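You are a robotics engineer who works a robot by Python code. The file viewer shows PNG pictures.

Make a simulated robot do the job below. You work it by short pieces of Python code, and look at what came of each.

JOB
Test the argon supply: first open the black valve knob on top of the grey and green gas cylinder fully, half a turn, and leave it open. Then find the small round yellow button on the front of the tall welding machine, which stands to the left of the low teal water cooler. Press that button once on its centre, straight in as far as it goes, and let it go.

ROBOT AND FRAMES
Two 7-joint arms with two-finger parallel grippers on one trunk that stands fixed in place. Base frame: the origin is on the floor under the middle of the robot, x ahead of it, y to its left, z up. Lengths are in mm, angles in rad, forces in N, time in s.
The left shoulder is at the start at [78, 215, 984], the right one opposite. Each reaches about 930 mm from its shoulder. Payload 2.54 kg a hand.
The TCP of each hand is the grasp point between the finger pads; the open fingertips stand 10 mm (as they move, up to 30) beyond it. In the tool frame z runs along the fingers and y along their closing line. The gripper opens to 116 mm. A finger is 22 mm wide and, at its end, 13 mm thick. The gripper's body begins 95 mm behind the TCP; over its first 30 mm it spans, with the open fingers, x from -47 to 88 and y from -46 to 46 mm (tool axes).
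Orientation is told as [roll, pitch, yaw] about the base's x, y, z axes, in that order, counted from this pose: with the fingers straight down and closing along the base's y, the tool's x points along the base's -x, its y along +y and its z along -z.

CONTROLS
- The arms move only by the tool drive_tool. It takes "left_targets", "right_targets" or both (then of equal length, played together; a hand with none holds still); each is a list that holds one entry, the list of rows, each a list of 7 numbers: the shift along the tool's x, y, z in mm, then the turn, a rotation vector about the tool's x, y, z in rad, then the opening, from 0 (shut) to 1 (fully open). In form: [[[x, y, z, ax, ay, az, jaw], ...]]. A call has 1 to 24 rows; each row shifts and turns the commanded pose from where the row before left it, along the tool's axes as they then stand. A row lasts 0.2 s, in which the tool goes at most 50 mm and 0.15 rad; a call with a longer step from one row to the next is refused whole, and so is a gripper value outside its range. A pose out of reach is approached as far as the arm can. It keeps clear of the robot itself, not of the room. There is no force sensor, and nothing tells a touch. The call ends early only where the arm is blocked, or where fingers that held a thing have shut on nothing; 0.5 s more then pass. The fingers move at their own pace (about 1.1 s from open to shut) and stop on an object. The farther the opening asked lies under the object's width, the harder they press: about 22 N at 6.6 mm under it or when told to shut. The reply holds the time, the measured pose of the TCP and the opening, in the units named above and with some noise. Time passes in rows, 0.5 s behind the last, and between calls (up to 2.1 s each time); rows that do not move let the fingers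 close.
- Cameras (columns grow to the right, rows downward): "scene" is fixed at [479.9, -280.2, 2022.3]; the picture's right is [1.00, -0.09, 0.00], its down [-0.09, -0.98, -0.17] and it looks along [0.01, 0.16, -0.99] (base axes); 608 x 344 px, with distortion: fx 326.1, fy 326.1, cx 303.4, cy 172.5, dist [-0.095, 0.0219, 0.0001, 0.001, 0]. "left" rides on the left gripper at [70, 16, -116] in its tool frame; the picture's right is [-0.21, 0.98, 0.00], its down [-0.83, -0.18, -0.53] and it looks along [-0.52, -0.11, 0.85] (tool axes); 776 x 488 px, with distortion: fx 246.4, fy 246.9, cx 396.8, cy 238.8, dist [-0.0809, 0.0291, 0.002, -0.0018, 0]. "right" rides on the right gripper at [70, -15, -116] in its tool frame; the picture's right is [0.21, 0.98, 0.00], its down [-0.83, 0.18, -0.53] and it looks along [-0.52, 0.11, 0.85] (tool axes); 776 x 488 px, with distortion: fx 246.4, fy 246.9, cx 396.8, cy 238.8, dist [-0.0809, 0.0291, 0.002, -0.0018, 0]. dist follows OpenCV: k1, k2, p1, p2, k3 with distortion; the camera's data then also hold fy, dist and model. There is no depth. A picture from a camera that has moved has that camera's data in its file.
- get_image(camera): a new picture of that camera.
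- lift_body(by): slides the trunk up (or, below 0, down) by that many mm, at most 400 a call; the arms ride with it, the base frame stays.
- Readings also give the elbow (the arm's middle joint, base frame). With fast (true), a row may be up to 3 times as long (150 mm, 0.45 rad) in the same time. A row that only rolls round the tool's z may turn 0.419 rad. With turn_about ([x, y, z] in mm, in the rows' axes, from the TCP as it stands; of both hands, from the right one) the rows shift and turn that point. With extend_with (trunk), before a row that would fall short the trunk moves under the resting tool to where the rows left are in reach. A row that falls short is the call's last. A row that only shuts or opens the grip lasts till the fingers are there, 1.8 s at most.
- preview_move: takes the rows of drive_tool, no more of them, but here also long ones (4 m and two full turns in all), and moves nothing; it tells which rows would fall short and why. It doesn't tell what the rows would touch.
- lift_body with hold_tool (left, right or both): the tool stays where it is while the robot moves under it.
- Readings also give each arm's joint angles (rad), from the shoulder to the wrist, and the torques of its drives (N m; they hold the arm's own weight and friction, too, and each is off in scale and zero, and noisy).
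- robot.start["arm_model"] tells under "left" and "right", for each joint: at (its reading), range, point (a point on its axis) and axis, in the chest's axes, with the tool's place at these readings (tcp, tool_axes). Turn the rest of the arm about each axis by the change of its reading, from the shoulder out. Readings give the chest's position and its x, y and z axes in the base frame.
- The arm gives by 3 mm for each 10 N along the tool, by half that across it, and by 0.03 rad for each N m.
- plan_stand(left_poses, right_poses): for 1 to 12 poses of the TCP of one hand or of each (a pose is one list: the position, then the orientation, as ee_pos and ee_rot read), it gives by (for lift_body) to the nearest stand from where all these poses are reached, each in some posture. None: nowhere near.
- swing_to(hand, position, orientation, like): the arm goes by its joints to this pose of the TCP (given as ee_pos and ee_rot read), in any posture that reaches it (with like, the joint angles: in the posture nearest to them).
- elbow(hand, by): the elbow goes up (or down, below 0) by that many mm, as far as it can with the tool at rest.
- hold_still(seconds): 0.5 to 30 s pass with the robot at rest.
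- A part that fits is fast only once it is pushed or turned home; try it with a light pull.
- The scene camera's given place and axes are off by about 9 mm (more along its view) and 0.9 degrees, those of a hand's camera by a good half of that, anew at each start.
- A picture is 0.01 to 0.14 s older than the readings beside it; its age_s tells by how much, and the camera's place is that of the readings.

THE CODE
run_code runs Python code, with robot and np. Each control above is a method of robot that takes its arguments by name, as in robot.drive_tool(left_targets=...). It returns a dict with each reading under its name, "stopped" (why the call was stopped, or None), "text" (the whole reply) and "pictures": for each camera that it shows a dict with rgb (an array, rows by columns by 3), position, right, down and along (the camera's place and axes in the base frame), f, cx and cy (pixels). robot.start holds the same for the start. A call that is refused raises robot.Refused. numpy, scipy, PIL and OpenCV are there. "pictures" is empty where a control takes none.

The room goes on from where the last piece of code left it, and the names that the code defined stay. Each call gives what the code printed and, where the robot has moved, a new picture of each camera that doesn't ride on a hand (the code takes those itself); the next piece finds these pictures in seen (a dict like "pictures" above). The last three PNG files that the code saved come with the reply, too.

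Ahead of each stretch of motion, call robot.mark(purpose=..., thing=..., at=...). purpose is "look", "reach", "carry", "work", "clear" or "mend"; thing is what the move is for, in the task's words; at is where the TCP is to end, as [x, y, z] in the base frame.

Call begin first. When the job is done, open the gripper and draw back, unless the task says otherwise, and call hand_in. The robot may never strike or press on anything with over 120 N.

Request:
begin()

```text
The code runs in /workdir/runs/start0.
time_s: 0.0
left_ee_pos: [434.9, 206.9, 1229.7]
left_ee_rot: [-0.001, 0.0, 0.0]
left_grip_width: 116.0
left_joint angles: [2.929, 0.382, -2.436, 1.166, -0.476, 2.011, -2.676]
left_joint torques: [12.39, -4.15, 2.21, -6.8, 0.14, 0.05, 0.13]
left_elbow: [163.6, 335.6, 1306.3]
right_ee_pos: [433.5, -207.9, 1233.7]
right_ee_rot: [-0.001, 0.002, 0.002]
right_grip_width: 116.0
right_joint angles: [2.948, 0.353, -2.494, 1.148, -0.442, 2.011, -2.714]
right_joint torques: [9.62, -1.98, 3.17, -6.67, 0.03, 0.16, -0.01]
right_elbow: [153.2, -323.0, 1307.9]
trunk travel left (down, up): [-221.0, 68.0]
chest position: [48.5, 0.1, 984.2]
chest axes: [[1.0, 0.0, 0.0], [0.0, 1.0, 0.0], [0.0, 0.0, 1.0]]
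at 0 s; pictures: scene
```

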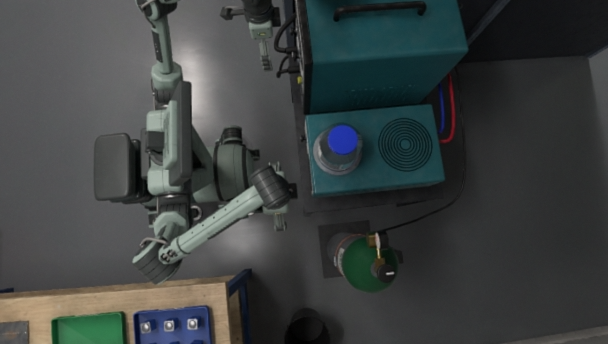

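```python
import numpy as np, cv2
from PIL import Image
print({k:v for k,v in robot.start.items() if k not in('pictures',)})
P={}
for c in ['scene','left','right']:
    r=robot.get_image(camera=c)
    p=r['pictures'][c]; P[c]=p
    print(c,{k:v for k,v in p.items() if k!='rgb'})
    im=Image.fromarray(p['rgb']); im=im.resize((im.width*2,im.height*2),Image.LANCZOS); im.save(c+'0.png')
print(r['text'])
```

```text
{'stopped': None, 'text': 'time_s: 0.0\nleft_ee_pos: [434.9, 206.9, 1229.7]\nleft_ee_rot: [-0.001, 0.0, 0.0]\nleft_grip_width: 116.0\nleft_joint angles: [2.929, 0.382, -2.436, 1.166, -0.476, 2.011, -2.676]\nleft_joint torques: [12.39, -4.15, 2.21, -6.8, 0.14, 0.05, 0.13]\nleft_elbow: [163.6, 335.6, 1306.3]\nright_ee_pos: [433.5, -207.9, 1233.7]\nright_ee_rot: [-0.001, 0.002, 0.002]\nright_grip_width: 116.0\nright_joint angles: [2.948, 0.353, -2.494, 1.148, -0.442, 2.011, -2.714]\nright_joint torques: [9.62, -1.98, 3.17, -6.67, 0.03, 0.16, -0.01]\nright_elbow: [153.2, -323.0, 1307.9]\ntrunk travel left (down, up): [-221.0, 68.0]\nchest position: [48.5, 0.1, 984.2]\nchest axes: [[1.0, 0.0, 0.0], [0.0, 1.0, 0.0], [0.0, 0.0, 1.0]]', 'time_s': 0.0, 'left_ee_pos': [434.9, 206.9, 1229.7], 'left_ee_rot': [-0.001, 0.0, 0.0], 'left_grip_width': 116.0, 'left_joint angles': [2.929, 0.382, -2.436, 1.166, -0.476, 2.011, -2.676], 'left_joint torques': [12.39, -4.15, 2.21, -6.8, 0.14, 0.05, 0.13], 'left_elbow': [163.6, 335.6, 1306.3], 'right_ee_pos': [433.5, -207.9, 1233.7], 'right_ee_rot': [-0.001, 0.002, 0.002], 'right_grip_width': 116.0, 'right_joint angles': [2.948, 0.353, -2.494, 1.148, -0.442, 2.011, -2.714], 'right_joint torques': [9.62, -1.98, 3.17, -6.67, 0.03, 0.16, -0.01], 'right_elbow': [153.2, -323.0, 1307.9], 'trunk travel left (down, up)': [-221.0, 68.0], 'chest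 position': [48.5, 0.1, 984.2], 'chest axes': [[1.0, 0.0, 0.0], [0.0, 1.0, 0.0], [0.0, 0.0, 1.0]], 'arm_model': {'left': {'at': [2.92831, 0.3817, -2.43613, 1.16675, -0.47578, 2.00992, -2.67524], 'range': [[-1.15192, 2.96706], [-0.40143, 2.56563], [-2.56563, 2.56563], [0.03491, 2.51327], [-2.86234, 2.86234], [-2.00713, 2.00713], [-3.00197, 3.00197]], 'point': [[30.0, 150.6, 0.0], [30.0, 215.0, 0.0], [50.6, 254.1, 95.2], [114.7, 333.4, 318.9], [200.0, 300.7, 381.3], [386.9, 206.6, 479.7], [386.9, 206.6, 424.7]], 'axis': [[0.0, -1.0, 0.0], [-0.9773, 0.0, 0.2116], [-0.1964, -0.3725, -0.907], [0.5736, 0.7065, -0.4144], [-0.8084, 0.4067, -0.4255], [0.4494, 0.8933, 0.0], [-0.0003, 0.0001, 1.0]], 'slides': [False, False, False, False, False, False, False], 'tcp': [386.9, 206.6, 244.7], 'tool_axes': [[-1.0, -0.0001, -0.0003], [-0.0001, 1.0, -0.0001], [0.0003, -0.0001, -1.0]]}, 'right': {'at': [2.94856, 0.35308, -2.49338, 1.14773, -0.44122, 2.00992, -2.71486], 'range': [[-1.15192, 2.96706], [-0.40143, 2.56563], [-2.56563, 2.56563], [0.03491, 2.51327], [-2.86234, 2.86234], [-2.00713, 2.00713], [-3.00197, 3.00197]], 'point': [[30.0, -150.6, 0.0], [30.0, -215.0, 0.0], [48.9, -251.3, 96.7], [109.5, -324.7, 323.3], [195.6, -294.9, 386.0], [386.1, -208.3, 484.4], [386.1, -208.3, 429.4]], 'axis': [[0.0, -1.0, 0.0], [0.9814, 0.0, -0.1919], [0.18, -0.3458, 0.9209], [-0.5397, 0.748, 0.3864], [0.8238, 0.3746, 0.4254], [-0.4139, 0.9103, -0.0001], [0.0003, 0.0, -1.0]], 'slides': [False, False, False, False, False, False, False], 'tcp': [386.2, -208.3, 249.4], 'tool_axes': [[-1.0, 0.0, -0.0003], [0.0, 1.0, 0.0], [0.0003, 0.0, -1.0]]}}}
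scene {'position': array([ 479.9, -280.2, 2022.3]), 'right': array([ 0.996 , -0.0896,  0.    ]), 'down': array([-0.0884, -0.9822, -0.1656]), 'along': array([ 0.0148,  0.1649, -0.9862]), 'f': 326.1, 'cx': 303.4, 'cy': 172.5, 'fy': 326.1, 'dist': array([-0.095 ,  0.0219,  0.0001,  0.001 ,  0.    ]), 'model': 'radial', 'age_s': 0.108}
left {'position': array([ 364.1,  221.4, 1345.3]), 'right': array([ 0.2133,  0.977 , -0.002 ]), 'down': array([ 0.8264, -0.1793,  0.5337]), 'along': array([ 0.5211, -0.1154, -0.8457]), 'f': 246.4, 'cx': 396.8, 'cy': 238.8, 'fy': 246.9, 'dist': array([-0.0809,  0.0291,  0.002 , -0.0018,  0.    ]), 'model': 'radial', 'age_s': 0.116}
right {'position': array([ 364.2, -224.3, 1348.9]), 'right': array([-2.153e-01,  9.765e-01, -9.000e-04]), 'down': array([0.8258, 0.1826, 0.5336]), 'along': array([ 0.5212,  0.1141, -0.8458]), 'f': 246.4, 'cx': 396.8, 'cy': 238.8, 'fy': 246.9, 'dist': array([-0.0809,  0.0291,  0.002 , -0.0018,  0.    ]), 'model': 'radial', 'age_s': 0.111}
taken
at 0 s; pictures: scene0.png, left0.png, right0.png
```

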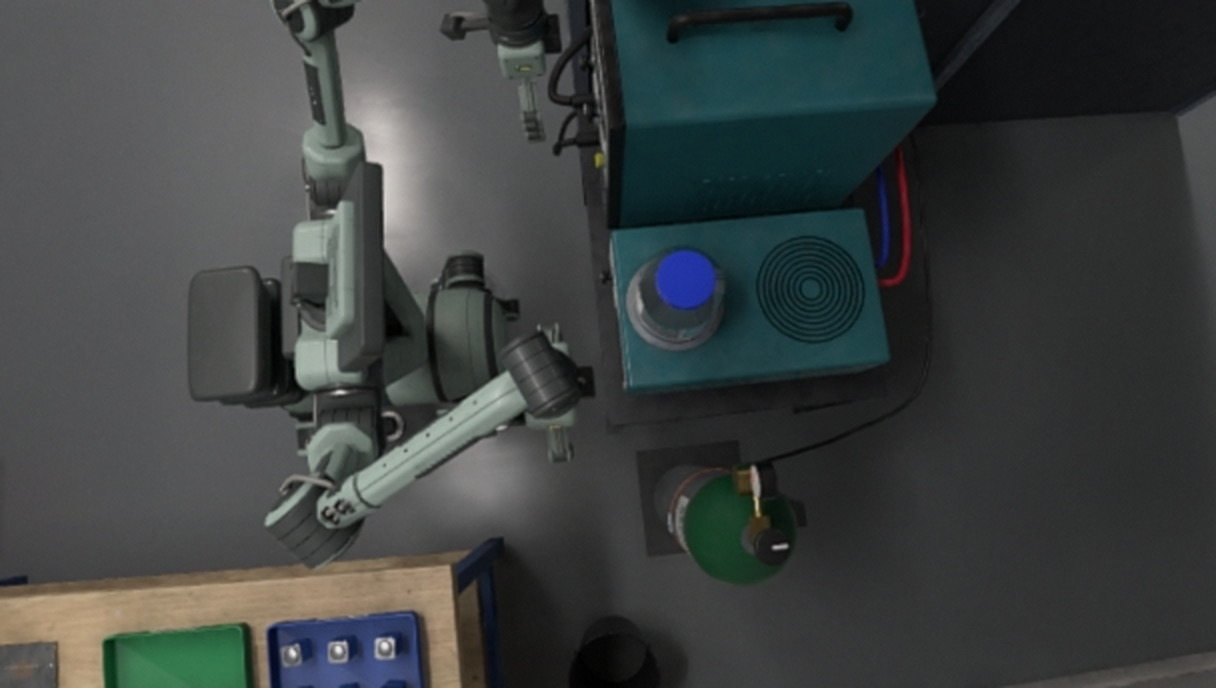

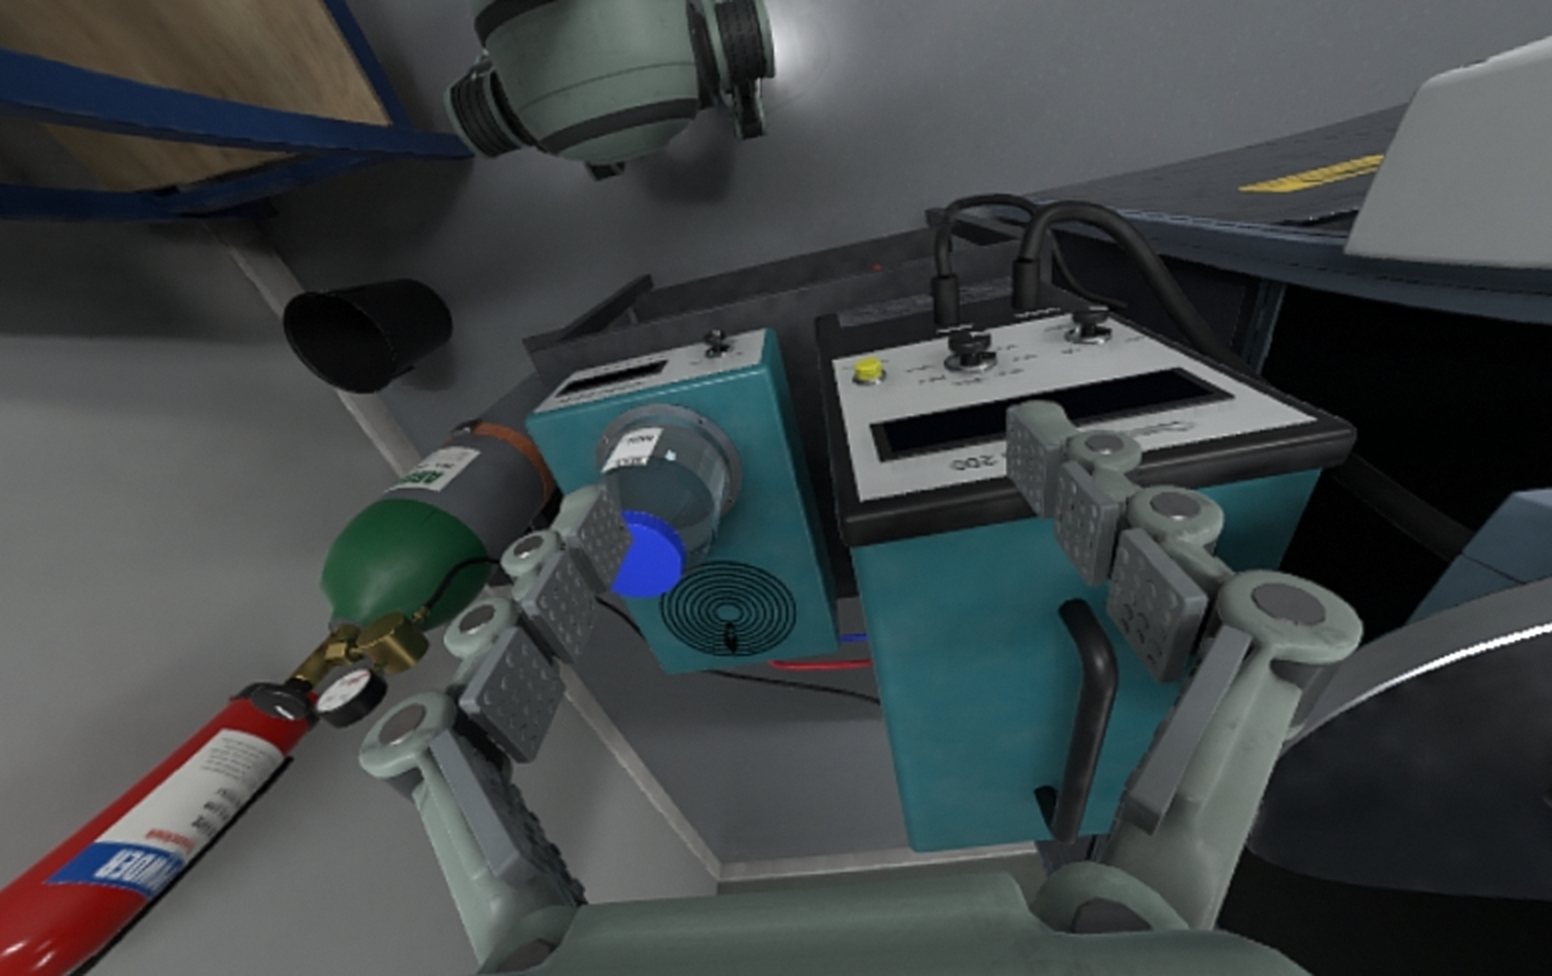

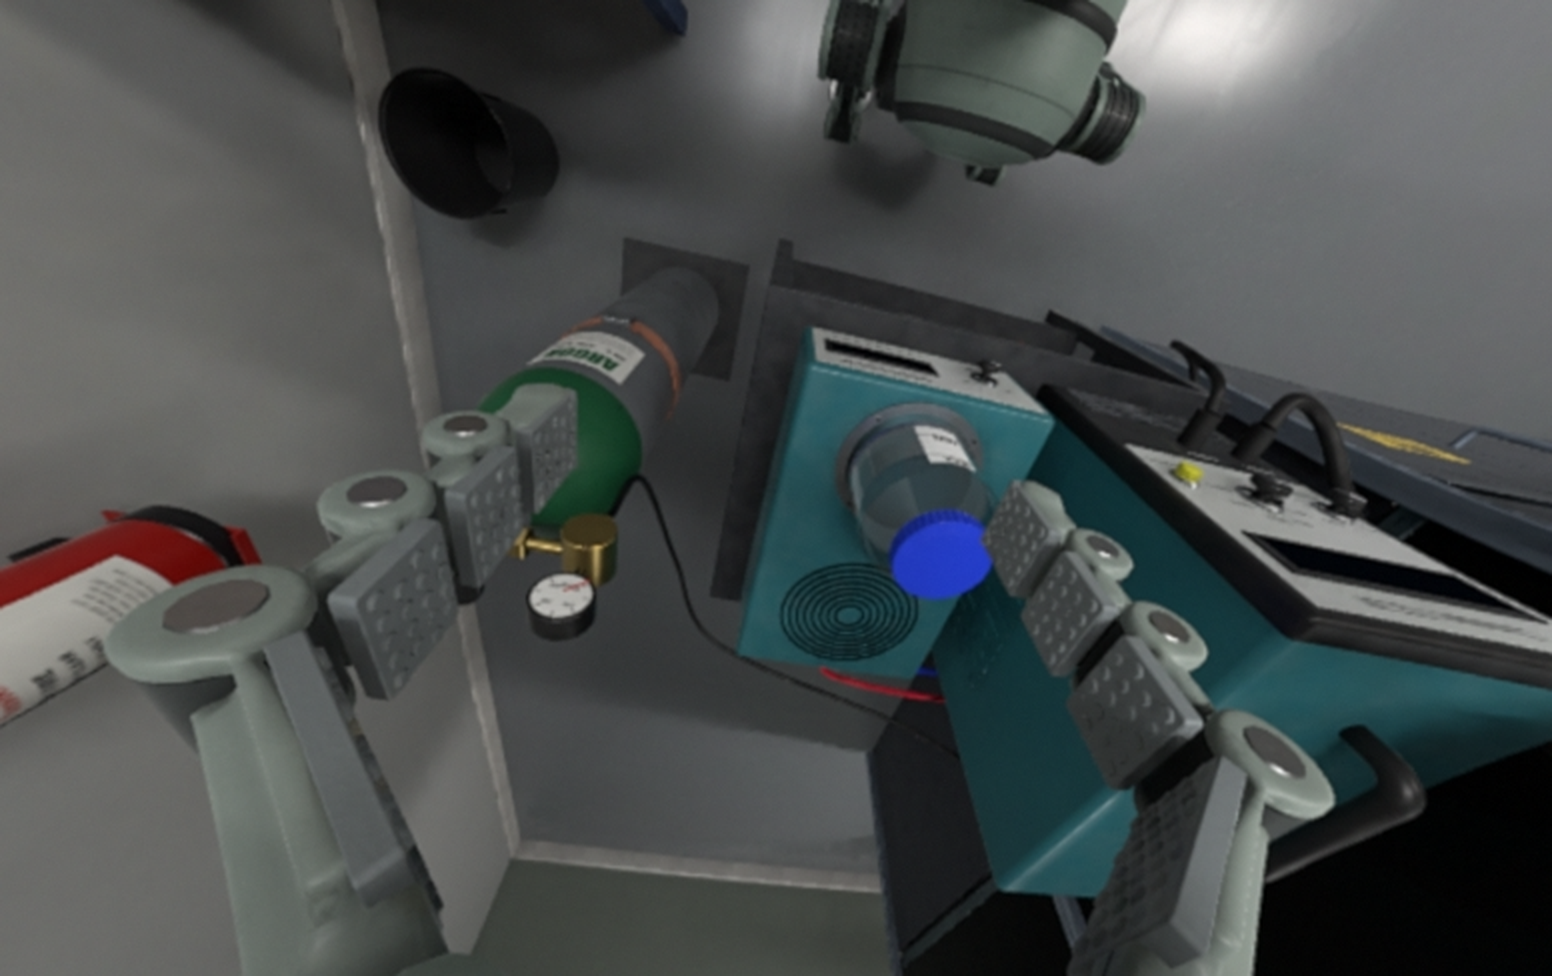

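```python
from scipy.spatial.transform import Rotation as Rot
def K(p): return np.array([[p['f'],0,p['cx']],[0,p.get('fy',p['f']),p['cy']],[0,0,1.]])
def ray(p,uv):
    n=cv2.undistortPointsIter(np.array([[uv]],float),K(p),np.array(p['dist'],float),None,None,(cv2.TERM_CRITERIA_COUNT|cv2.TERM_CRITERIA_EPS,100,1e-9))[0,0]
    d=n[0]*np.array(p['right'])+n[1]*np.array(p['down'])+np.array(p['along'])
    return np.array(p['position'],float),d/np.linalg.norm(d)
def proj(p,X):
    X=np.atleast_2d(np.array(X,float))-p['position']
    c=np.stack([X@p['right'],X@p['down'],X@p['along']],1)
    uv,_=cv2.projectPoints(c,np.zeros(3),np.zeros(3),K(p),np.array(p['dist'],float))
    return uv[:,0]
def tri(obs):
    A=np.zeros((3,3));b=np.zeros(3);rs=[]
    for p,uv in obs:
        o,d=ray(p,uv);M=np.eye(3)-np.outer(d,d);A+=M;b+=M@o;rs.append((o,M))
    X=np.linalg.solve(A,b)
    return X.round(1),[round(float(np.linalg.norm(M@(X-o))),1) for o,M in rs]
def atz(p,uv,z):
    o,d=ray(p,uv);return o+d*(z-o[2])/d[2]
def crop(p,cx,cy,w,h,s,name,gain=1.0,pts=None):
    x0=int(cx-w/2);y0=int(cy-h/2)
    im=Image.fromarray(p['rgb']).crop((x0,y0,x0+w,y0+h)).resize((w*s,h*s),Image.BICUBIC)
    a=np.array(im).astype(float); a=(255*(a/255)**(1/gain)).astype(np.uint8).copy()
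    st=10 if s>=6 else 20 if s>=3 else 50
    for x in range((x0//st+1)*st,x0+w,st):
        X=int((x-x0+.5)*s); cv2.line(a,(X,0),(X,8),(255,255,0),1); cv2.putText(a,str(x),(X-12,20),0,0.35,(255,255,0),1)
    for y in range((y0//st+1)*st,y0+h,st):
        Y=int((y-y0+.5)*s); cv2.line(a,(0,Y),(8,Y),(255,255,0),1); cv2.putText(a,str(y),(10,Y+4),0,0.35,(255,255,0),1)
    if pts is not None:
        for u,v in pts: cv2.circle(a,(int((u-x0+.5)*s),int((v-y0+.5)*s)),1,(255,0,0),-1)
    if name: Image.fromarray(a).save(name)
    return a
crop(P['scene'],378,260,90,80,10,'a.png',1.6)
crop(P['left'],165,330,110,90,9,'b.png',1.6)
crop(P['right'],265,275,120,100,8,'c.png',1.6)
print('button',tri([(P['left'],(434,184)),(P['right'],(594,234.5)),(P['scene'],(299.5,79.5))]))
print('knob',tri([(P['left'],(138.5,351)),(P['scene'],(386,273))]))
print('gauge',tri([(P['left'],(175,348)),(P['scene'],(381.5,240.5)),(P['right'],(280,302))]))
print('bluecap',tri([(P['left'],(321,279)),(P['scene'],(343,139)),(P['right'],(470,280))]))
```

```text
button (array([522.8, 249.8, 916.1]), [6.3, 6.2, 9.9])
knob (array([ 711.3, -435.5, 1041.9]), [2.1, 2.1])
gauge (array([ 711.3, -344.4, 1050.3]), [7.4, 6.9, 10.1])
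bluecap (array([648.5,  -3.7, 975.7]), [7.7, 11.8, 9.9])
at 0 s; pictures: a.png, b.png, c.png
```

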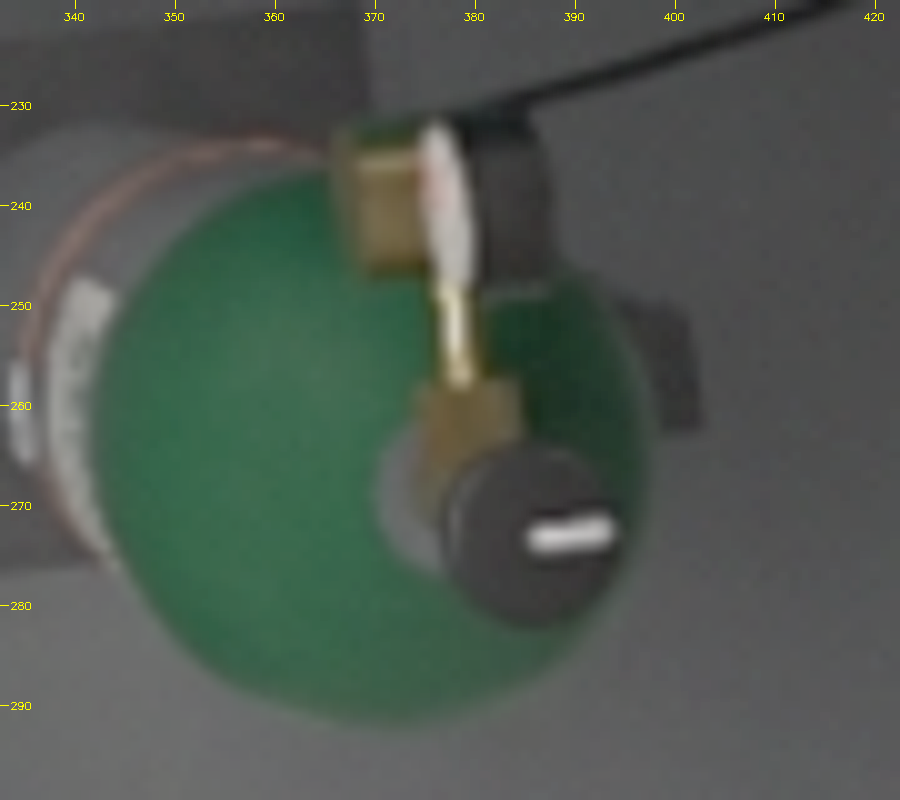

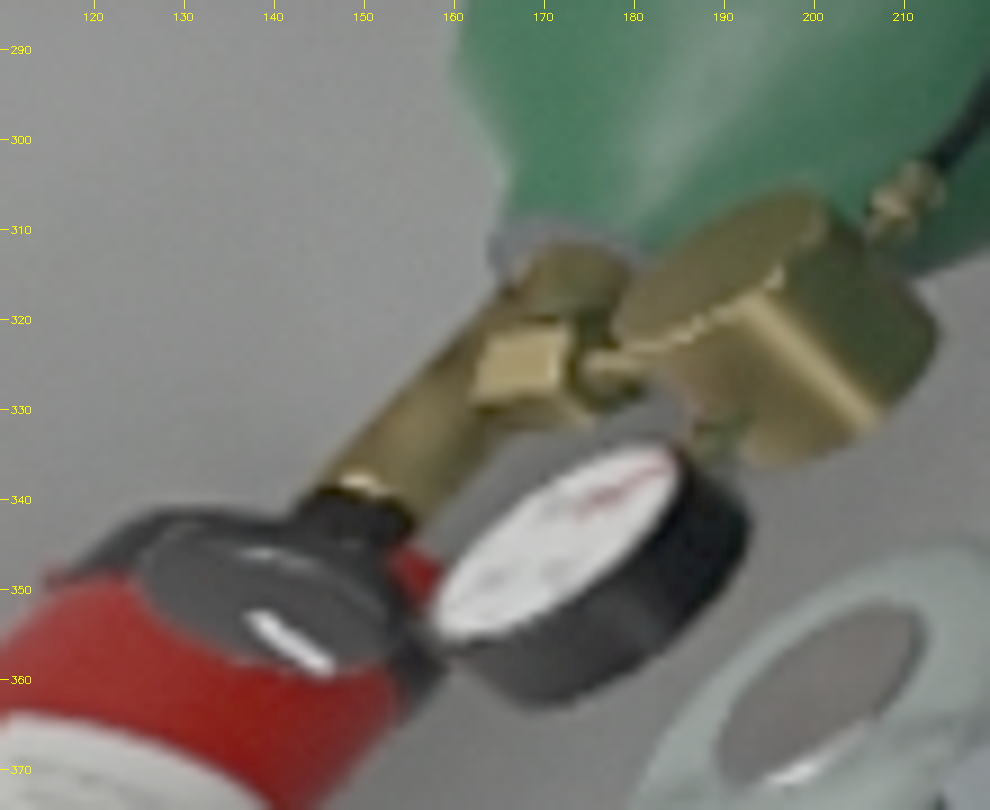

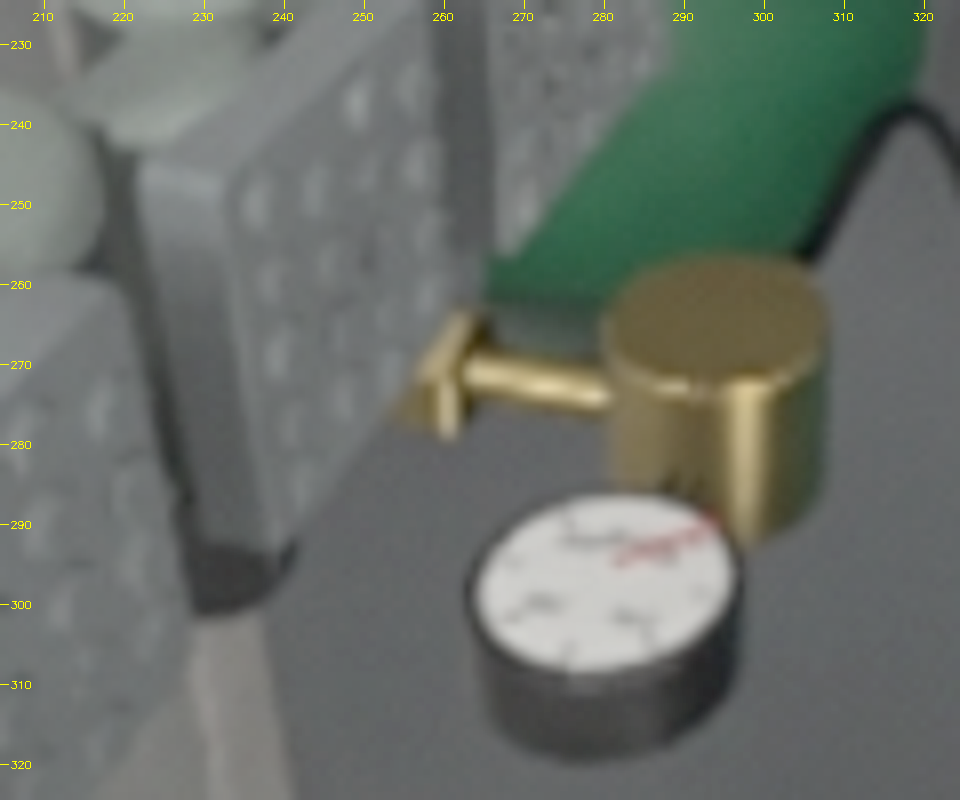

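```python
AM=robot.start['arm_model']
R0=np.diag([-1.,1,-1])
def Rrpy(rpy): return Rot.from_euler('xyz',rpy).as_matrix()@R0
def rpyR(R): return Rot.from_matrix(R@R0.T).as_euler('xyz')
def fk(hand,q,chest=np.array([48.5,.1,984.2]),allp=False):
    m=AM[hand];R=np.eye(3);t=np.zeros(3);pts=[]
    for i in range(7):
        a=np.array(m['axis'][i]);a=a/np.linalg.norm(a);p=np.array(m['point'][i])
        pts.append(R@p+t+chest)
        Ri=Rot.from_rotvec(a*(q[i]-m['at'][i])).as_matrix()
        t=R@(p-Ri@p)+t;R=R@Ri
    pos=R@np.array(m['tcp'])+t+chest;Rt=R@np.array(m['tool_axes']).T
    return (pos,Rt,pts) if allp else (pos,Rt)
from scipy.optimize import least_squares
def ik(hand,pos,R,q0,chest=np.array([48.5,.1,984.2])):
    rg=np.array(AM[hand]['range']);q0=np.clip(q0,rg[:,0]+1e-4,rg[:,1]-1e-4)
    def f(q):
        p,Rt=fk(hand,q,chest);return np.r_[p-pos,300*Rot.from_matrix(Rt@R.T).as_rotvec(),0.5*(q-q0)]
    s=least_squares(f,q0,bounds=(rg[:,0],rg[:,1]));return s.x,np.linalg.norm(s.fun[:6])
q=np.array(robot.start['right_joint angles']);p0=np.array(robot.start['right_ee_pos'])
for s in np.linspace(0,1,11):
    q,e=ik('right',p0+(np.array([711,-435,1140])-p0)*s,Rrpy([0,0,-s*3.9]),q)
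print(q.round(2),e,fk('right',q,allp=True)[2][3])
q,e=ik('right',np.array([711,-435,1035]),Rrpy([0,0,-3.9]),q);print(q.round(2),e,fk('right',q,allp=True)[2][3])
def rows_from(poses,p,R):
    out=[]
    for pn,Rn,j in poses:
        out.append([*map(float,R.T@(np.array(pn)-p)),*map(float,Rot.from_matrix(R.T@Rn).as_rotvec()),float(j)]);p=np.array(pn,float);R=Rn
    return out
for y0 in [-1.57,-2.4,-3.14,-3.9,-4.6]:
    poses=[(p0+(np.array([711,-435,1140])-p0)*s,Rrpy([0,0,s*y0]),.7) for s in np.linspace(0,1,5)[1:]]
    poses+=[([711,-435,1035],Rrpy([0,0,y0+d]),.7) for d in np.linspace(0,3.3,7)]
    r=robot.preview_move(right_targets=[rows_from(poses,p0,Rrpy(robot.start['right_ee_rot']))]);print(y0,r['text'])
```

```text
[ 2.19  0.32 -2.56  0.12 -0.76  1.94  0.47] 69.13958234834116 [ 361.2698851  -313.336189   1166.48745371]
[ 2.05  0.34 -2.55  0.12 -0.73  1.88  0.47] 29.951171231372832 [ 382.06873227 -320.58198898 1124.03758933]
-1.57 right hand would fall short: row 2, 3, 4, 5, 6, 7, 8, 9, 10, 11 (row 2: joint 3, 6 at its end (1 is at the shoulder); short by 11.0 mm and 0.052 rad; no clear posture reaches the last pose from here; it does with the tool turned by [0.087, -0.524, 0.0] rad about the base axes; with extend_with the robot looks for a place from which the rows are in reach)
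-2.4 right hand would fall short: row 2, 3, 4, 5, 6, 7, 8, 9, 10, 11 (row 2: joint 3, 6 at its end (1 is at the shoulder); short by 9.0 mm and 0.052 rad; no clear posture reaches the last pose from here; it does with the tool turned by [-0.332, -0.401, 0.0] rad about the base axes; with extend_with the robot looks for a place from which the rows are in reach)
-3.14 right hand would fall short: row 2, 3, 4, 5, 6, 7, 8, 9, 10, 11 (row 2: joint 3, 6 at its end (1 is at the shoulder); short by 9.0 mm and 0.07 rad; no clear posture reaches the last pose from here; it does with the tool turned by [0.087, -0.524, 0.0] rad about the base axes; with extend_with the robot looks for a place from which the rows are in reach)
-3.9 right hand would fall short: row 2, 3, 4, 5, 6, 7, 8, 9, 10, 11 (row 2: joint 3, 6 at its end (1 is at the shoulder); short by 14.0 mm and 0.14 rad; no clear posture reaches the last pose from here; it does with the tool turned by [0.087, -0.506, 0.0] rad about the base axes; with extend_with the robot looks for a place from which the rows are in reach)
-4.6 right hand would fall short: row 2, 3, 4, 5, 6, 7, 8, 9, 10, 11 (row 2: joint 3, 6 at its end (1 is at the shoulder); short by 12.0 mm and 0.14 rad; no clear posture reaches the last pose from here; it does with the tool turned by [0.14, -0.506, 0.0] rad about the base axes; with extend_with the robot looks for a place from which the rows are in reach)
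at 0 s; pictures: scene
```

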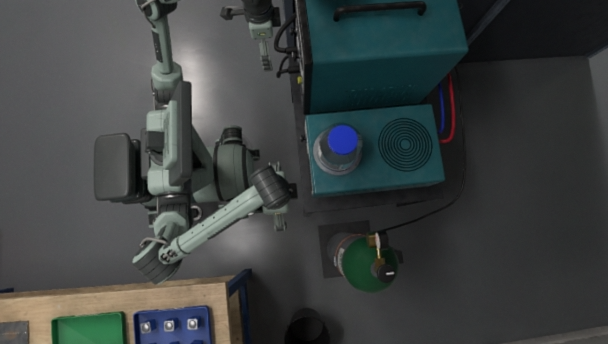

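```python
for pos in [[711,-435,1035],[700,-430,1030],[690,-425,1030],[680,-420,1030]]:
    r=robot.plan_stand(right_poses=[[*pos,0,0,-3.0]]);print(pos,r['text'])
crop(P['scene'],370,150,220,170,6,'a.png',1.6)
crop(P['left'],400,260,320,220,4,'b.png',1.6)
crop(P['right'],500,250,400,270,4,'c.png',1.6)
```

```text
[711, -435, 1035] by: None
[700, -430, 1030] by: None
[690, -425, 1030] by: None
[680, -420, 1030] by: None
at 0 s; pictures: scene, a.png, b.png, c.png
```

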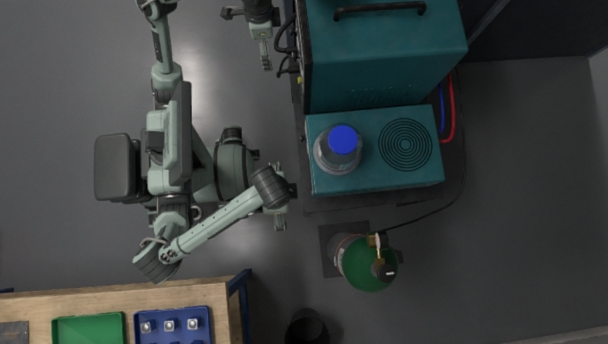

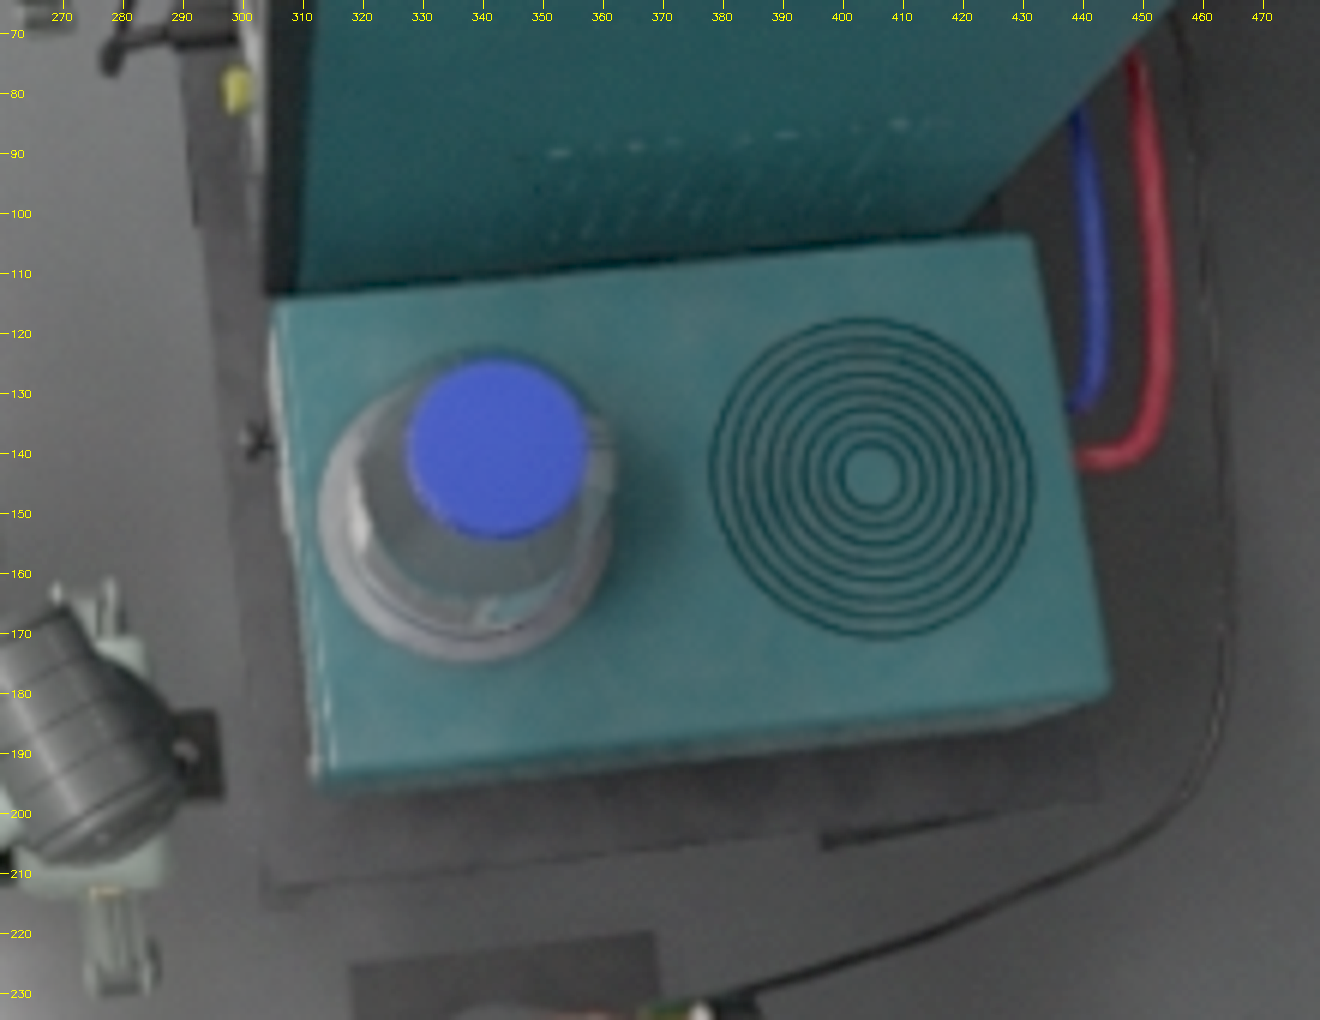

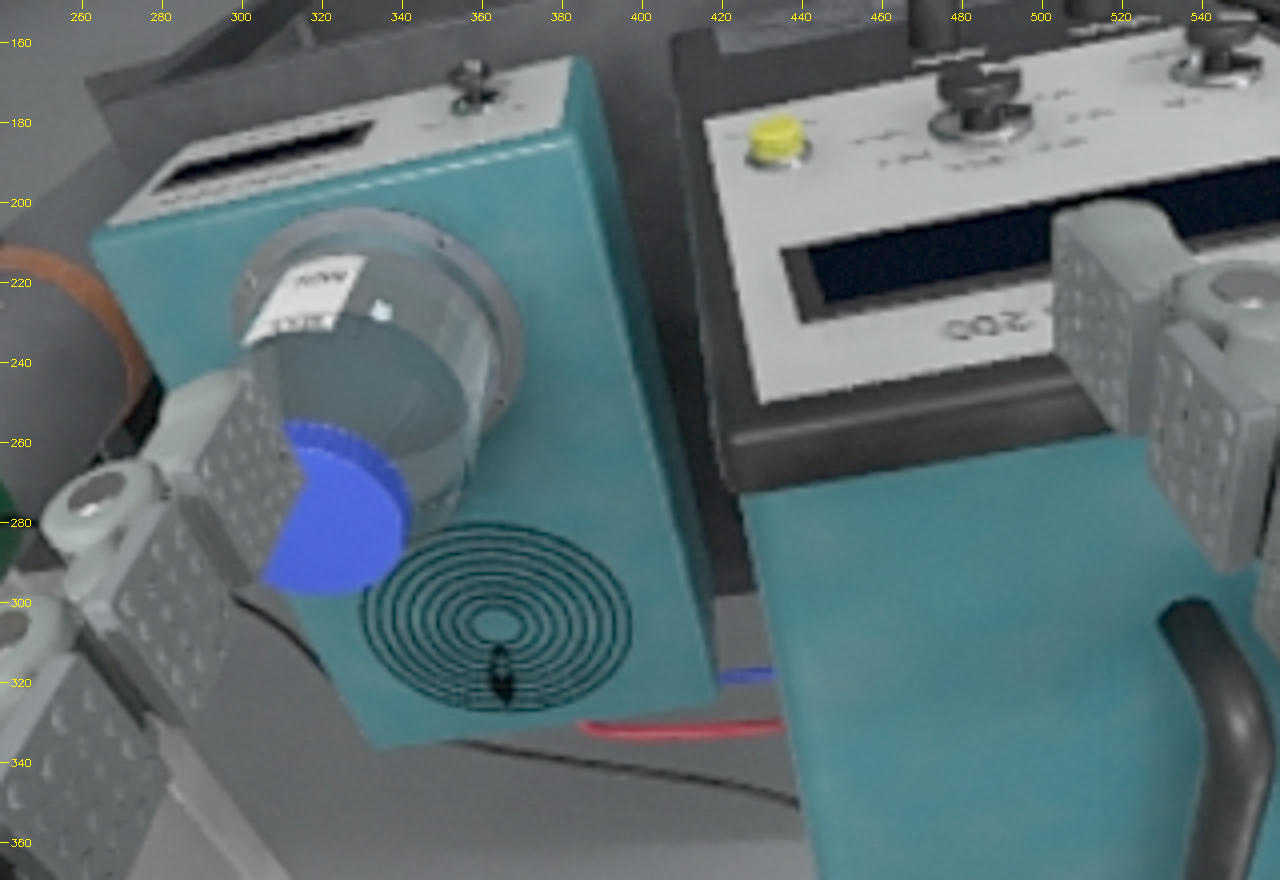

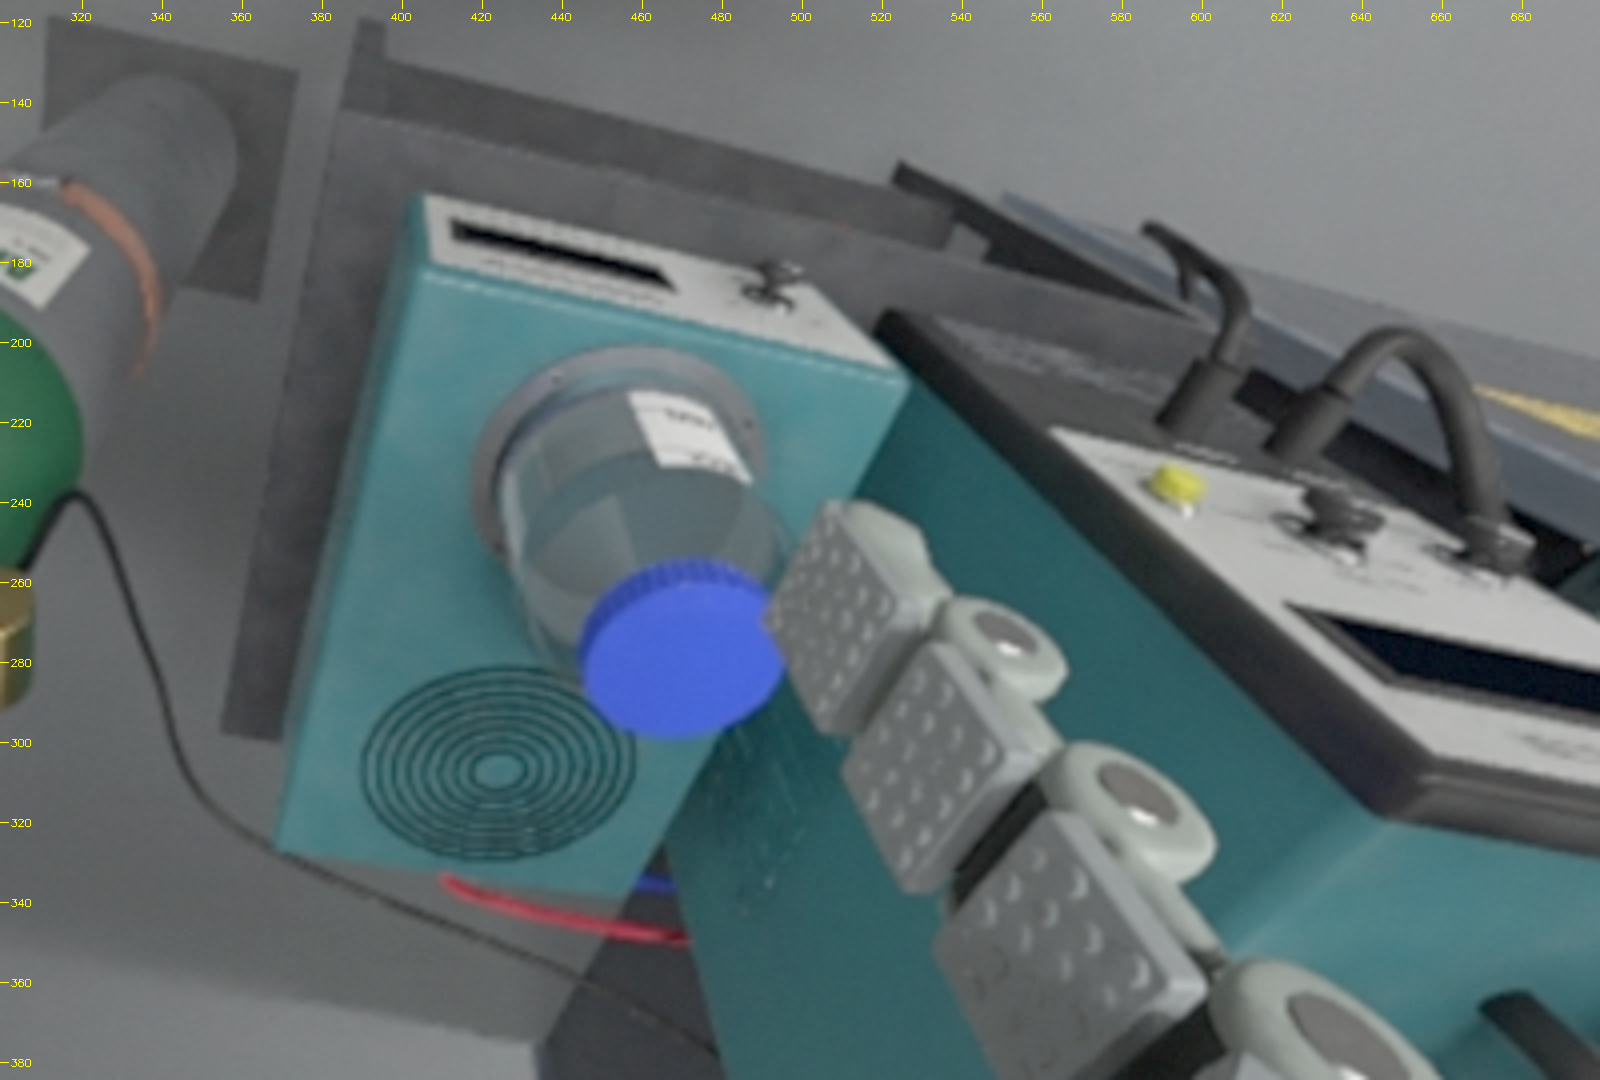

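```python
OBS={
'fan':dict(scene=(405,143.7),left=(363.3,305),right=(423.8,306.7)),
'crr':dict(scene=(444.3,179),left=(333.5,336),right=(368.5,326.5)),
'crl':dict(scene=(431,103.7),left=(419,325),right=(457.5,338.5)),
'cfl':dict(scene=(306,115),left=(383,184),right=(526.5,209)),
'cfr':dict(scene=(313,194),left=(262.5,209),right=(404,183)),
'cap':dict(scene=(342.5,138.7),left=(319.5,279.5),right=(471.5,279.5)),
'btn':dict(scene=(297.3,79.3),left=(433.7,181.5),right=(594.3,233.7)),
'gauge':dict(scene=(377.3,240.3),left=(171.5,344.7),right=(280.2,297.2)),
'pbr':dict(left=(415.5,179.5),right=(562,221.3)),
'ptr':dict(left=(429.5,250),right=(657,303.5)),
'dbr':dict(left=(434.5,211.5),right=(620,265)),
'dtr':dict(left=(440,230.3),right=(646.5,285.5)),
'cart':dict(scene=(304,213),left=(261,169),right=(384,141.5)),
'fl1':dict(scene=(318,225.3),right=(374,132.5)),
'fl2':dict(scene=(368.7,219.7),right=(364.3,190)),
'kout':dict(scene=(394,272.5),left=(146.3,359)),
'kin':dict(scene=(385.3,273.3),left=(137.5,353)),
}
TR={'scene':np.eye(3),'left':Rrpy(robot.start['left_ee_rot']),'right':Rrpy(robot.start['right_ee_rot'])}
CAM={'scene':0,'left':1,'right':2}
def corr(p,Rt,d):
    q=dict(p);Rc=Rt@Rot.from_rotvec(d[3:]).as_matrix()@Rt.T
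    q['position']=p['position']+Rt@d[:3]
    for k in('right','down','along'):q[k]=Rc@p[k]
    return q
def ba(OBS,extra=None,sig=0.7):
    names=list(OBS);X0=np.array([tri([(P[c],uv) for c,uv in OBS[n].items()])[0] for n in names])
    sg=np.array([[5,5,8,.009,.009,.009],[3,3,3,.005,.005,.005],[3,3,3,.005,.005,.005]])
    def f(x):
        d=x[:18].reshape(3,6)*sg;X=x[18:].reshape(-1,3);C={c:corr(P[c],TR[c],d[CAM[c]]) for c in CAM}
        r=[x[:18]]
        for n,Xn in zip(names,X):
            for c,uv in OBS[n].items(): r.append((proj(C[c],Xn)[0]-uv)/sig)
        if extra: r.append(extra(dict(zip(names,X)),C,d))
        return np.concatenate(r)
    s=least_squares(f,np.r_[np.zeros(18),X0.ravel()],loss='soft_l1',f_scale=1.5)
    d=s.x[:18].reshape(3,6)*sg;X=dict(zip(names,s.x[18:].reshape(-1,3)));C={c:corr(P[c],TR[c],d[CAM[c]]) for c in CAM}
    sd=np.sqrt(np.diag(np.linalg.inv(s.jac.T@s.jac)))[18:].reshape(-1,3)
    print(d.round(4))
    for n,e in zip(names,sd): print(n,X[n].round(1),e.round(1),[round(float(np.linalg.norm(proj(C[c],X[n])[0]-uv)),1) for c,uv in OBS[n].items()])
    return d,X,C
np.set_printoptions(suppress=True,linewidth=160)
ex=lambda X,C,d:np.array([(X['fl1'][2]-5)/5,(X['fl2'][2]-5)/5,X['kin'][2]-X['kout'][2]])
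D,X,C=ba(OBS,ex)
m=AM['right'];pt=np.array(m['point']);print(np.linalg.norm(pt[3]-pt[1]),np.linalg.norm(pt[5]-pt[3]))
kn=X['kin'].copy();az=np.arctan2(kn[1]+215,kn[0]-78.5);print(az)
ax=np.array([np.sin(az),-np.cos(az),0])
for t in [0.05,0.1,0.15,0.2,0.25,0.3,0.4,0.5,0.8,1.2,1.57]:
    R=Rot.from_rotvec(ax*t).as_matrix()@Rrpy([0,0,az])
    print(t,R[:,2].round(2),robot.plan_stand(right_poses=[[*map(float,kn),*map(float,rpyR(R))]])['text'])
```

```text
[[ 6.8801  0.2007 13.6238 -0.0054 -0.0037 -0.0143]
 [ 2.8273 -2.8212 -1.1675  0.001  -0.0072  0.0001]
 [-0.5831  2.7048  2.891  -0.0015  0.0036  0.0001]]
fan [918.9 -11.4 808.7] [7.5 4.  7.6] [0.5, 0.4, 0.3]
crr [1054.6 -164.6  804.7] [8.9 4.6 7.8] [0.4, 0.2, 0.5]
crl [1049.7  145.3  810.6] [9.4 4.7 8.2] [0.7, 0.4, 0.9]
cfl [545.  145.4 807.9] [4.3 3.9 7.6] [0.4, 0.8, 1.6]
cfr [ 545.  -164.3  802.5] [4.2 3.8 7. ] [1.4, 0.2, 0.7]
cap [652.9  -5.2 976.6] [4.4 3.3 5. ] [0.9, 0.7, 0.4]
btn [525.9 251.3 911. ] [3.9 4.3 6.4] [0.5, 0.2, 0.1]
gauge [ 707.2 -350.4 1046. ] [5.1 4.5 4.7] [0.7, 0.5, 0.6]
pbr [538.2 219.4 846.2] [4.2 4.2 7.2] [0.1, 0.2]
ptr [ 540.2  220.2 1100.9] [3.5 3.7 4.2] [0.5, 0.7]
dbr [ 537.7  238.8 1007.4] [3.7 4.  5.2] [0.1, 0.2]
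dtr [ 537.4  238.9 1063.1] [3.6 3.9 4.7] [0.3, 0.3]
cart [ 496.  -227.9  635. ] [ 4.7  4.5 10.4] [1.1, 5.6, 0.8]
fl1 [ 583.6 -290.3    4.9] [7.  6.9 5. ] [0.2, 0.2]
fl2 [ 901.9 -290.6    5.2] [7.8 7.4 5. ] [0.3, 0.3]
kout [ 744.3 -447.9 1045.5] [5.6 5.6 5.1] [0.1, 0.1]
kin [ 718.7 -447.2 1045.7] [5.3 5.6 5.1] [0.2, 0.2]
350.53848576154945 340.6020111508445
-0.3479543337287027
0.05 [ 0.05 -0.02 -1.  ] by: None
0.1 [ 0.09 -0.03 -1.  ] by: None
0.15 [ 0.14 -0.05 -0.99] by: None
0.2 [ 0.19 -0.07 -0.98] by: None
0.25 [ 0.23 -0.08 -0.97] by: None
0.3 [ 0.28 -0.1  -0.96] by: None
0.4 [ 0.37 -0.13 -0.92] by: 0.0
0.5 [ 0.45 -0.16 -0.88] by: 0.0
0.8 [ 0.67 -0.24 -0.7 ] by: 0.0
1.2 [ 0.88 -0.32 -0.36] by: 0.0
1.57 [ 0.94 -0.34 -0.  ] by: 0.0
at 0 s; pictures: scene
```

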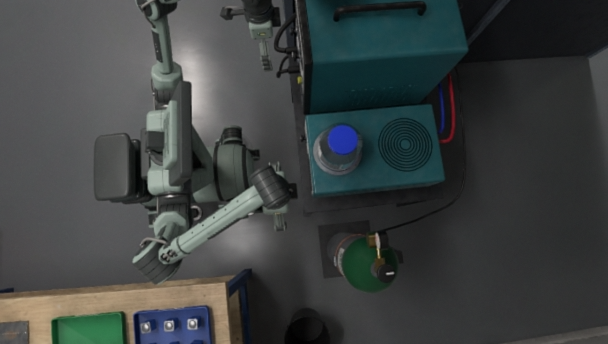

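```python
from scipy.spatial.transform import Slerp
def Rth(th,head,roll=0.):
    return Rot.from_euler('z',head).as_matrix()@Rot.from_euler('y',-th).as_matrix()@R0@Rot.from_euler('z',roll).as_matrix()
G=np.array([720,-447,1036.])
Rr=Rrpy(robot.start['right_ee_rot'])
for roll in [0,np.pi]:
  for th in [0.6,0.8,1.0,1.2]:
    for h0 in [-1.15,-0.95,-0.75]:
        Rg=Rth(th,h0,roll);pre=G-90*Rg[:,2]
        poses=[(p0+(pre-p0)*s,Rth(th*s,h0*s,roll*s),.7) for s in np.linspace(0,1,9)[1:]]
        poses+=[(G-8*Rth(th,h0+d,roll)[:,2],Rth(th,h0+d,roll),.7) for d in np.linspace(0,1.7,10)]
        r=robot.preview_move(right_targets=[rows_from(poses,p0,Rr)])
        q=np.array(robot.start['right_joint angles']);Q=[]
        for pp,RR,_ in poses: q,e=ik('right',pp,RR,q);Q.append(np.r_[q,e])
        print(round(roll,1),th,h0,r['text'][:170]);print('    ',Q[8].round(2),Q[-1].round(2))
print(r.keys())
```

```text
0 0.6 -1.15 right hand would fall short: row 16, 17, 18 (row 16: joint 7 at its end (1 is at the shoulder); short by 1.0 mm and 0.14 rad; another posture of the arm reaches the last 
     [ 2.33  0.41 -2.57  0.84 -1.25  1.46 -1.88  0.  ] [  1.96   1.07  -1.47   1.41  -1.57   1.37  -3.   123.79]
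0 0.6 -0.95 right hand would fall short: row 15, 16, 17, 18 (row 15: joint 7 at its end (1 is at the shoulder); short by 1.0 mm and 0.157 rad; another posture of the arm reaches the 
     [ 2.4   0.49 -2.57  0.98 -1.26  1.35 -2.    0.  ] [  1.93   1.09  -1.43   1.5   -1.57   1.37  -3.   172.73]
0 0.6 -0.75 right hand would fall short: row 14, 15, 16, 17, 18 (row 14: joint 7 at its end (1 is at the shoulder); short by 0.0 mm and 0.157 rad; the last pose is in reach with the 
     [ 2.46  0.56 -2.57  1.08 -1.25  1.25 -2.17  0.  ] [  1.88   1.1   -1.37   1.57  -1.57   1.37  -3.   222.11]
0 0.8 -1.15 right hand would fall short: row 16, 17, 18 (row 16: joint 7 at its end (1 is at the shoulder); short by 0.0 mm and 0.07 rad; another posture of the arm reaches the last 
     [ 2.37  0.43 -2.57  1.06 -1.48  1.4  -1.68  0.  ] [  1.94   1.17  -1.49   1.51  -1.57   1.15  -3.   114.68]
0 0.8 -0.95 right hand would fall short: row 15, 16, 17, 18 (row 15: joint 7 at its end (1 is at the shoulder); short by 1.0 mm and 0.087 rad; another posture of the arm reaches the 
     [ 2.45  0.53 -2.57  1.21 -1.52  1.27 -1.78  0.  ] [  1.9    1.18  -1.44   1.58  -1.57   1.15  -3.   165.57]
0 0.8 -0.75 right hand would fall short: row 14, 15, 16, 17, 18 (row 14: joint 7 at its end (1 is at the shoulder); short by 1.0 mm and 0.105 rad; the last pose is in reach with the 
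     [ 2.52  0.62 -2.57  1.31 -1.54  1.15 -1.92  0.  ] [  1.83   1.19  -1.34   1.63  -1.57   1.17  -3.   216.66]
0 1.0 -1.15 right hand would fall short: row 17, 18 (row 17: joint 7 at its end (1 is at the shoulder); short by 1.0 mm and 0.227 rad; another posture of the arm reaches the last pos
     [ 2.38  0.44 -2.57  1.22 -1.71  1.4  -1.49  0.  ] [  1.96   1.26  -1.58   1.6   -1.57   0.89  -3.   107.31]
0 1.0 -0.95 right hand would fall short: row 16, 17, 18 (row 16: joint 7 at its end (1 is at the shoulder); short by 3.0 mm and 0.227 rad; another posture of the arm reaches the last
     [ 2.47  0.55 -2.57  1.38 -1.79  1.27 -1.56  0.  ] [  1.91   1.27  -1.53   1.65  -1.57   0.88  -3.   159.53]
0 1.0 -0.75 right hand would fall short: row 14, 15, 16, 17, 18 (row 14: joint 7 at its end (1 is at the shoulder); short by 1.0 mm and 0.052 rad; another posture of the arm reaches 
     [ 2.54  0.67 -2.57  1.5  -1.85  1.13 -1.67  0.  ] [  1.84   1.27  -1.44   1.7   -1.57   0.89  -3.   211.81]
0 1.2 -1.15 right hand would fall short: row 17, 18 (row 17: joint 7 at its end (1 is at the shoulder); short by 3.0 mm and 0.175 rad; another posture of the arm reaches the last pos
     [ 2.36  0.45 -2.57  1.33 -1.95  1.46 -1.33  0.  ] [  2.06   1.34  -1.8    1.67  -1.57   0.58  -3.   100.81]
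0 1.2 -0.95 right hand would fall short: row 16, 17, 18 (row 16: joint 7 at its end (1 is at the shoulder); short by 3.0 mm and 0.192 rad; another posture of the arm reaches the last
     [ 2.44  0.57 -2.57  1.51 -2.06  1.32 -1.37  0.  ] [  2.07   1.34  -1.82   1.72  -1.57   0.54  -3.   153.81]
0 1.2 -0.75 right hand would fall short: row 15, 16, 17, 18 (row 15: joint 7 at its end (1 is at the shoulder); short by 1.0 mm and 0.209 rad; another posture of the arm reaches the 
     [ 2.51  0.71 -2.57  1.63 -2.17  1.17 -1.45  0.  ] [  2.19   1.33  -1.99   1.77  -1.57   0.45  -3.   206.75]
3.1 0.6 -1.15 every row is in reach
     [ 2.33  0.41 -2.57  0.84 -1.25  1.46  1.27  0.  ] [ 2.22  0.81 -2.1   0.75 -0.89  1.39 -0.66  0.  ]
3.1 0.6 -0.95 every row is in reach
     [ 2.4   0.49 -2.57  0.98 -1.26  1.35  1.14  0.  ] [ 2.13  0.71 -2.04  0.47 -0.79  1.57 -0.96  0.  ]
3.1 0.6 -0.75 right hand would fall short: row 18 (row 18: the arm is stretched; short by 2.0 mm and 0.105 rad; the last pose is in reach with the trunk moved by 50.0 mm; with extend_w
     [ 2.46  0.56 -2.57  1.08 -1.25  1.25  0.97  0.  ] [ 2.02  0.56 -2.04  0.12 -0.7   1.77 -1.26 11.22]
3.1 0.8 -1.15 every row is in reach
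     [ 2.37  0.43 -2.57  1.06 -1.48  1.4   1.47  0.  ] [ 2.25  0.98 -2.06  0.97 -0.86  1.19 -0.65  0.  ]
3.1 0.8 -0.95 every row is in reach
     [ 2.45  0.53 -2.57  1.21 -1.52  1.27  1.36  0.  ] [ 2.14  0.89 -1.98  0.71 -0.73  1.38 -0.94  0.  ]
3.1 0.8 -0.75 every row is in reach
     [ 2.52  0.62 -2.57  1.31 -1.54  1.15  1.22  0.  ] [ 1.98  0.62 -1.91  0.12 -0.63  1.73 -1.29  1.58]
3.1 1.0 -1.15 every row is in reach
     [ 2.38  0.44 -2.57  1.22 -1.71  1.4   1.65  0.  ] [ 2.24  1.11 -2.06  1.12 -0.78  0.99 -0.7   0.  ]
3.1 1.0 -0.95 every row is in reach
     [ 2.47  0.55 -2.57  1.38 -1.79  1.27  1.58  0.  ] [ 2.12  1.02 -1.96  0.87 -0.61  1.22 -0.99  0.  ]
3.1 1.0 -0.75 every row is in reach
     [ 2.54  0.67 -2.57  1.5  -1.85  1.13  1.47  0.  ] [ 1.99  0.83 -1.87  0.44 -0.49  1.55 -1.25  0.  ]
3.1 1.2 -1.15 every row is in reach
     [ 2.36  0.45 -2.57  1.33 -1.95  1.46  1.81  0.  ] [ 2.18  1.23 -2.01  1.23 -0.65  0.8  -0.84  0.  ]
3.1 1.2 -0.95 every row is in reach
     [ 2.44  0.57 -2.57  1.51 -2.06  1.32  1.77  0.  ] [ 2.05  1.13 -1.91  0.97 -0.45  1.07 -1.11  0.  ]
3.1 1.2 -0.75 every row is in reach
     [ 2.51  0.71 -2.57  1.63 -2.17  1.17  1.69  0.  ] [ 1.93  0.94 -1.84  0.58 -0.32  1.43 -1.3   0.  ]
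dict_keys(['stopped', 'text', 'every row is in reach', 'pictures'])
at 0 s; pictures: scene
```

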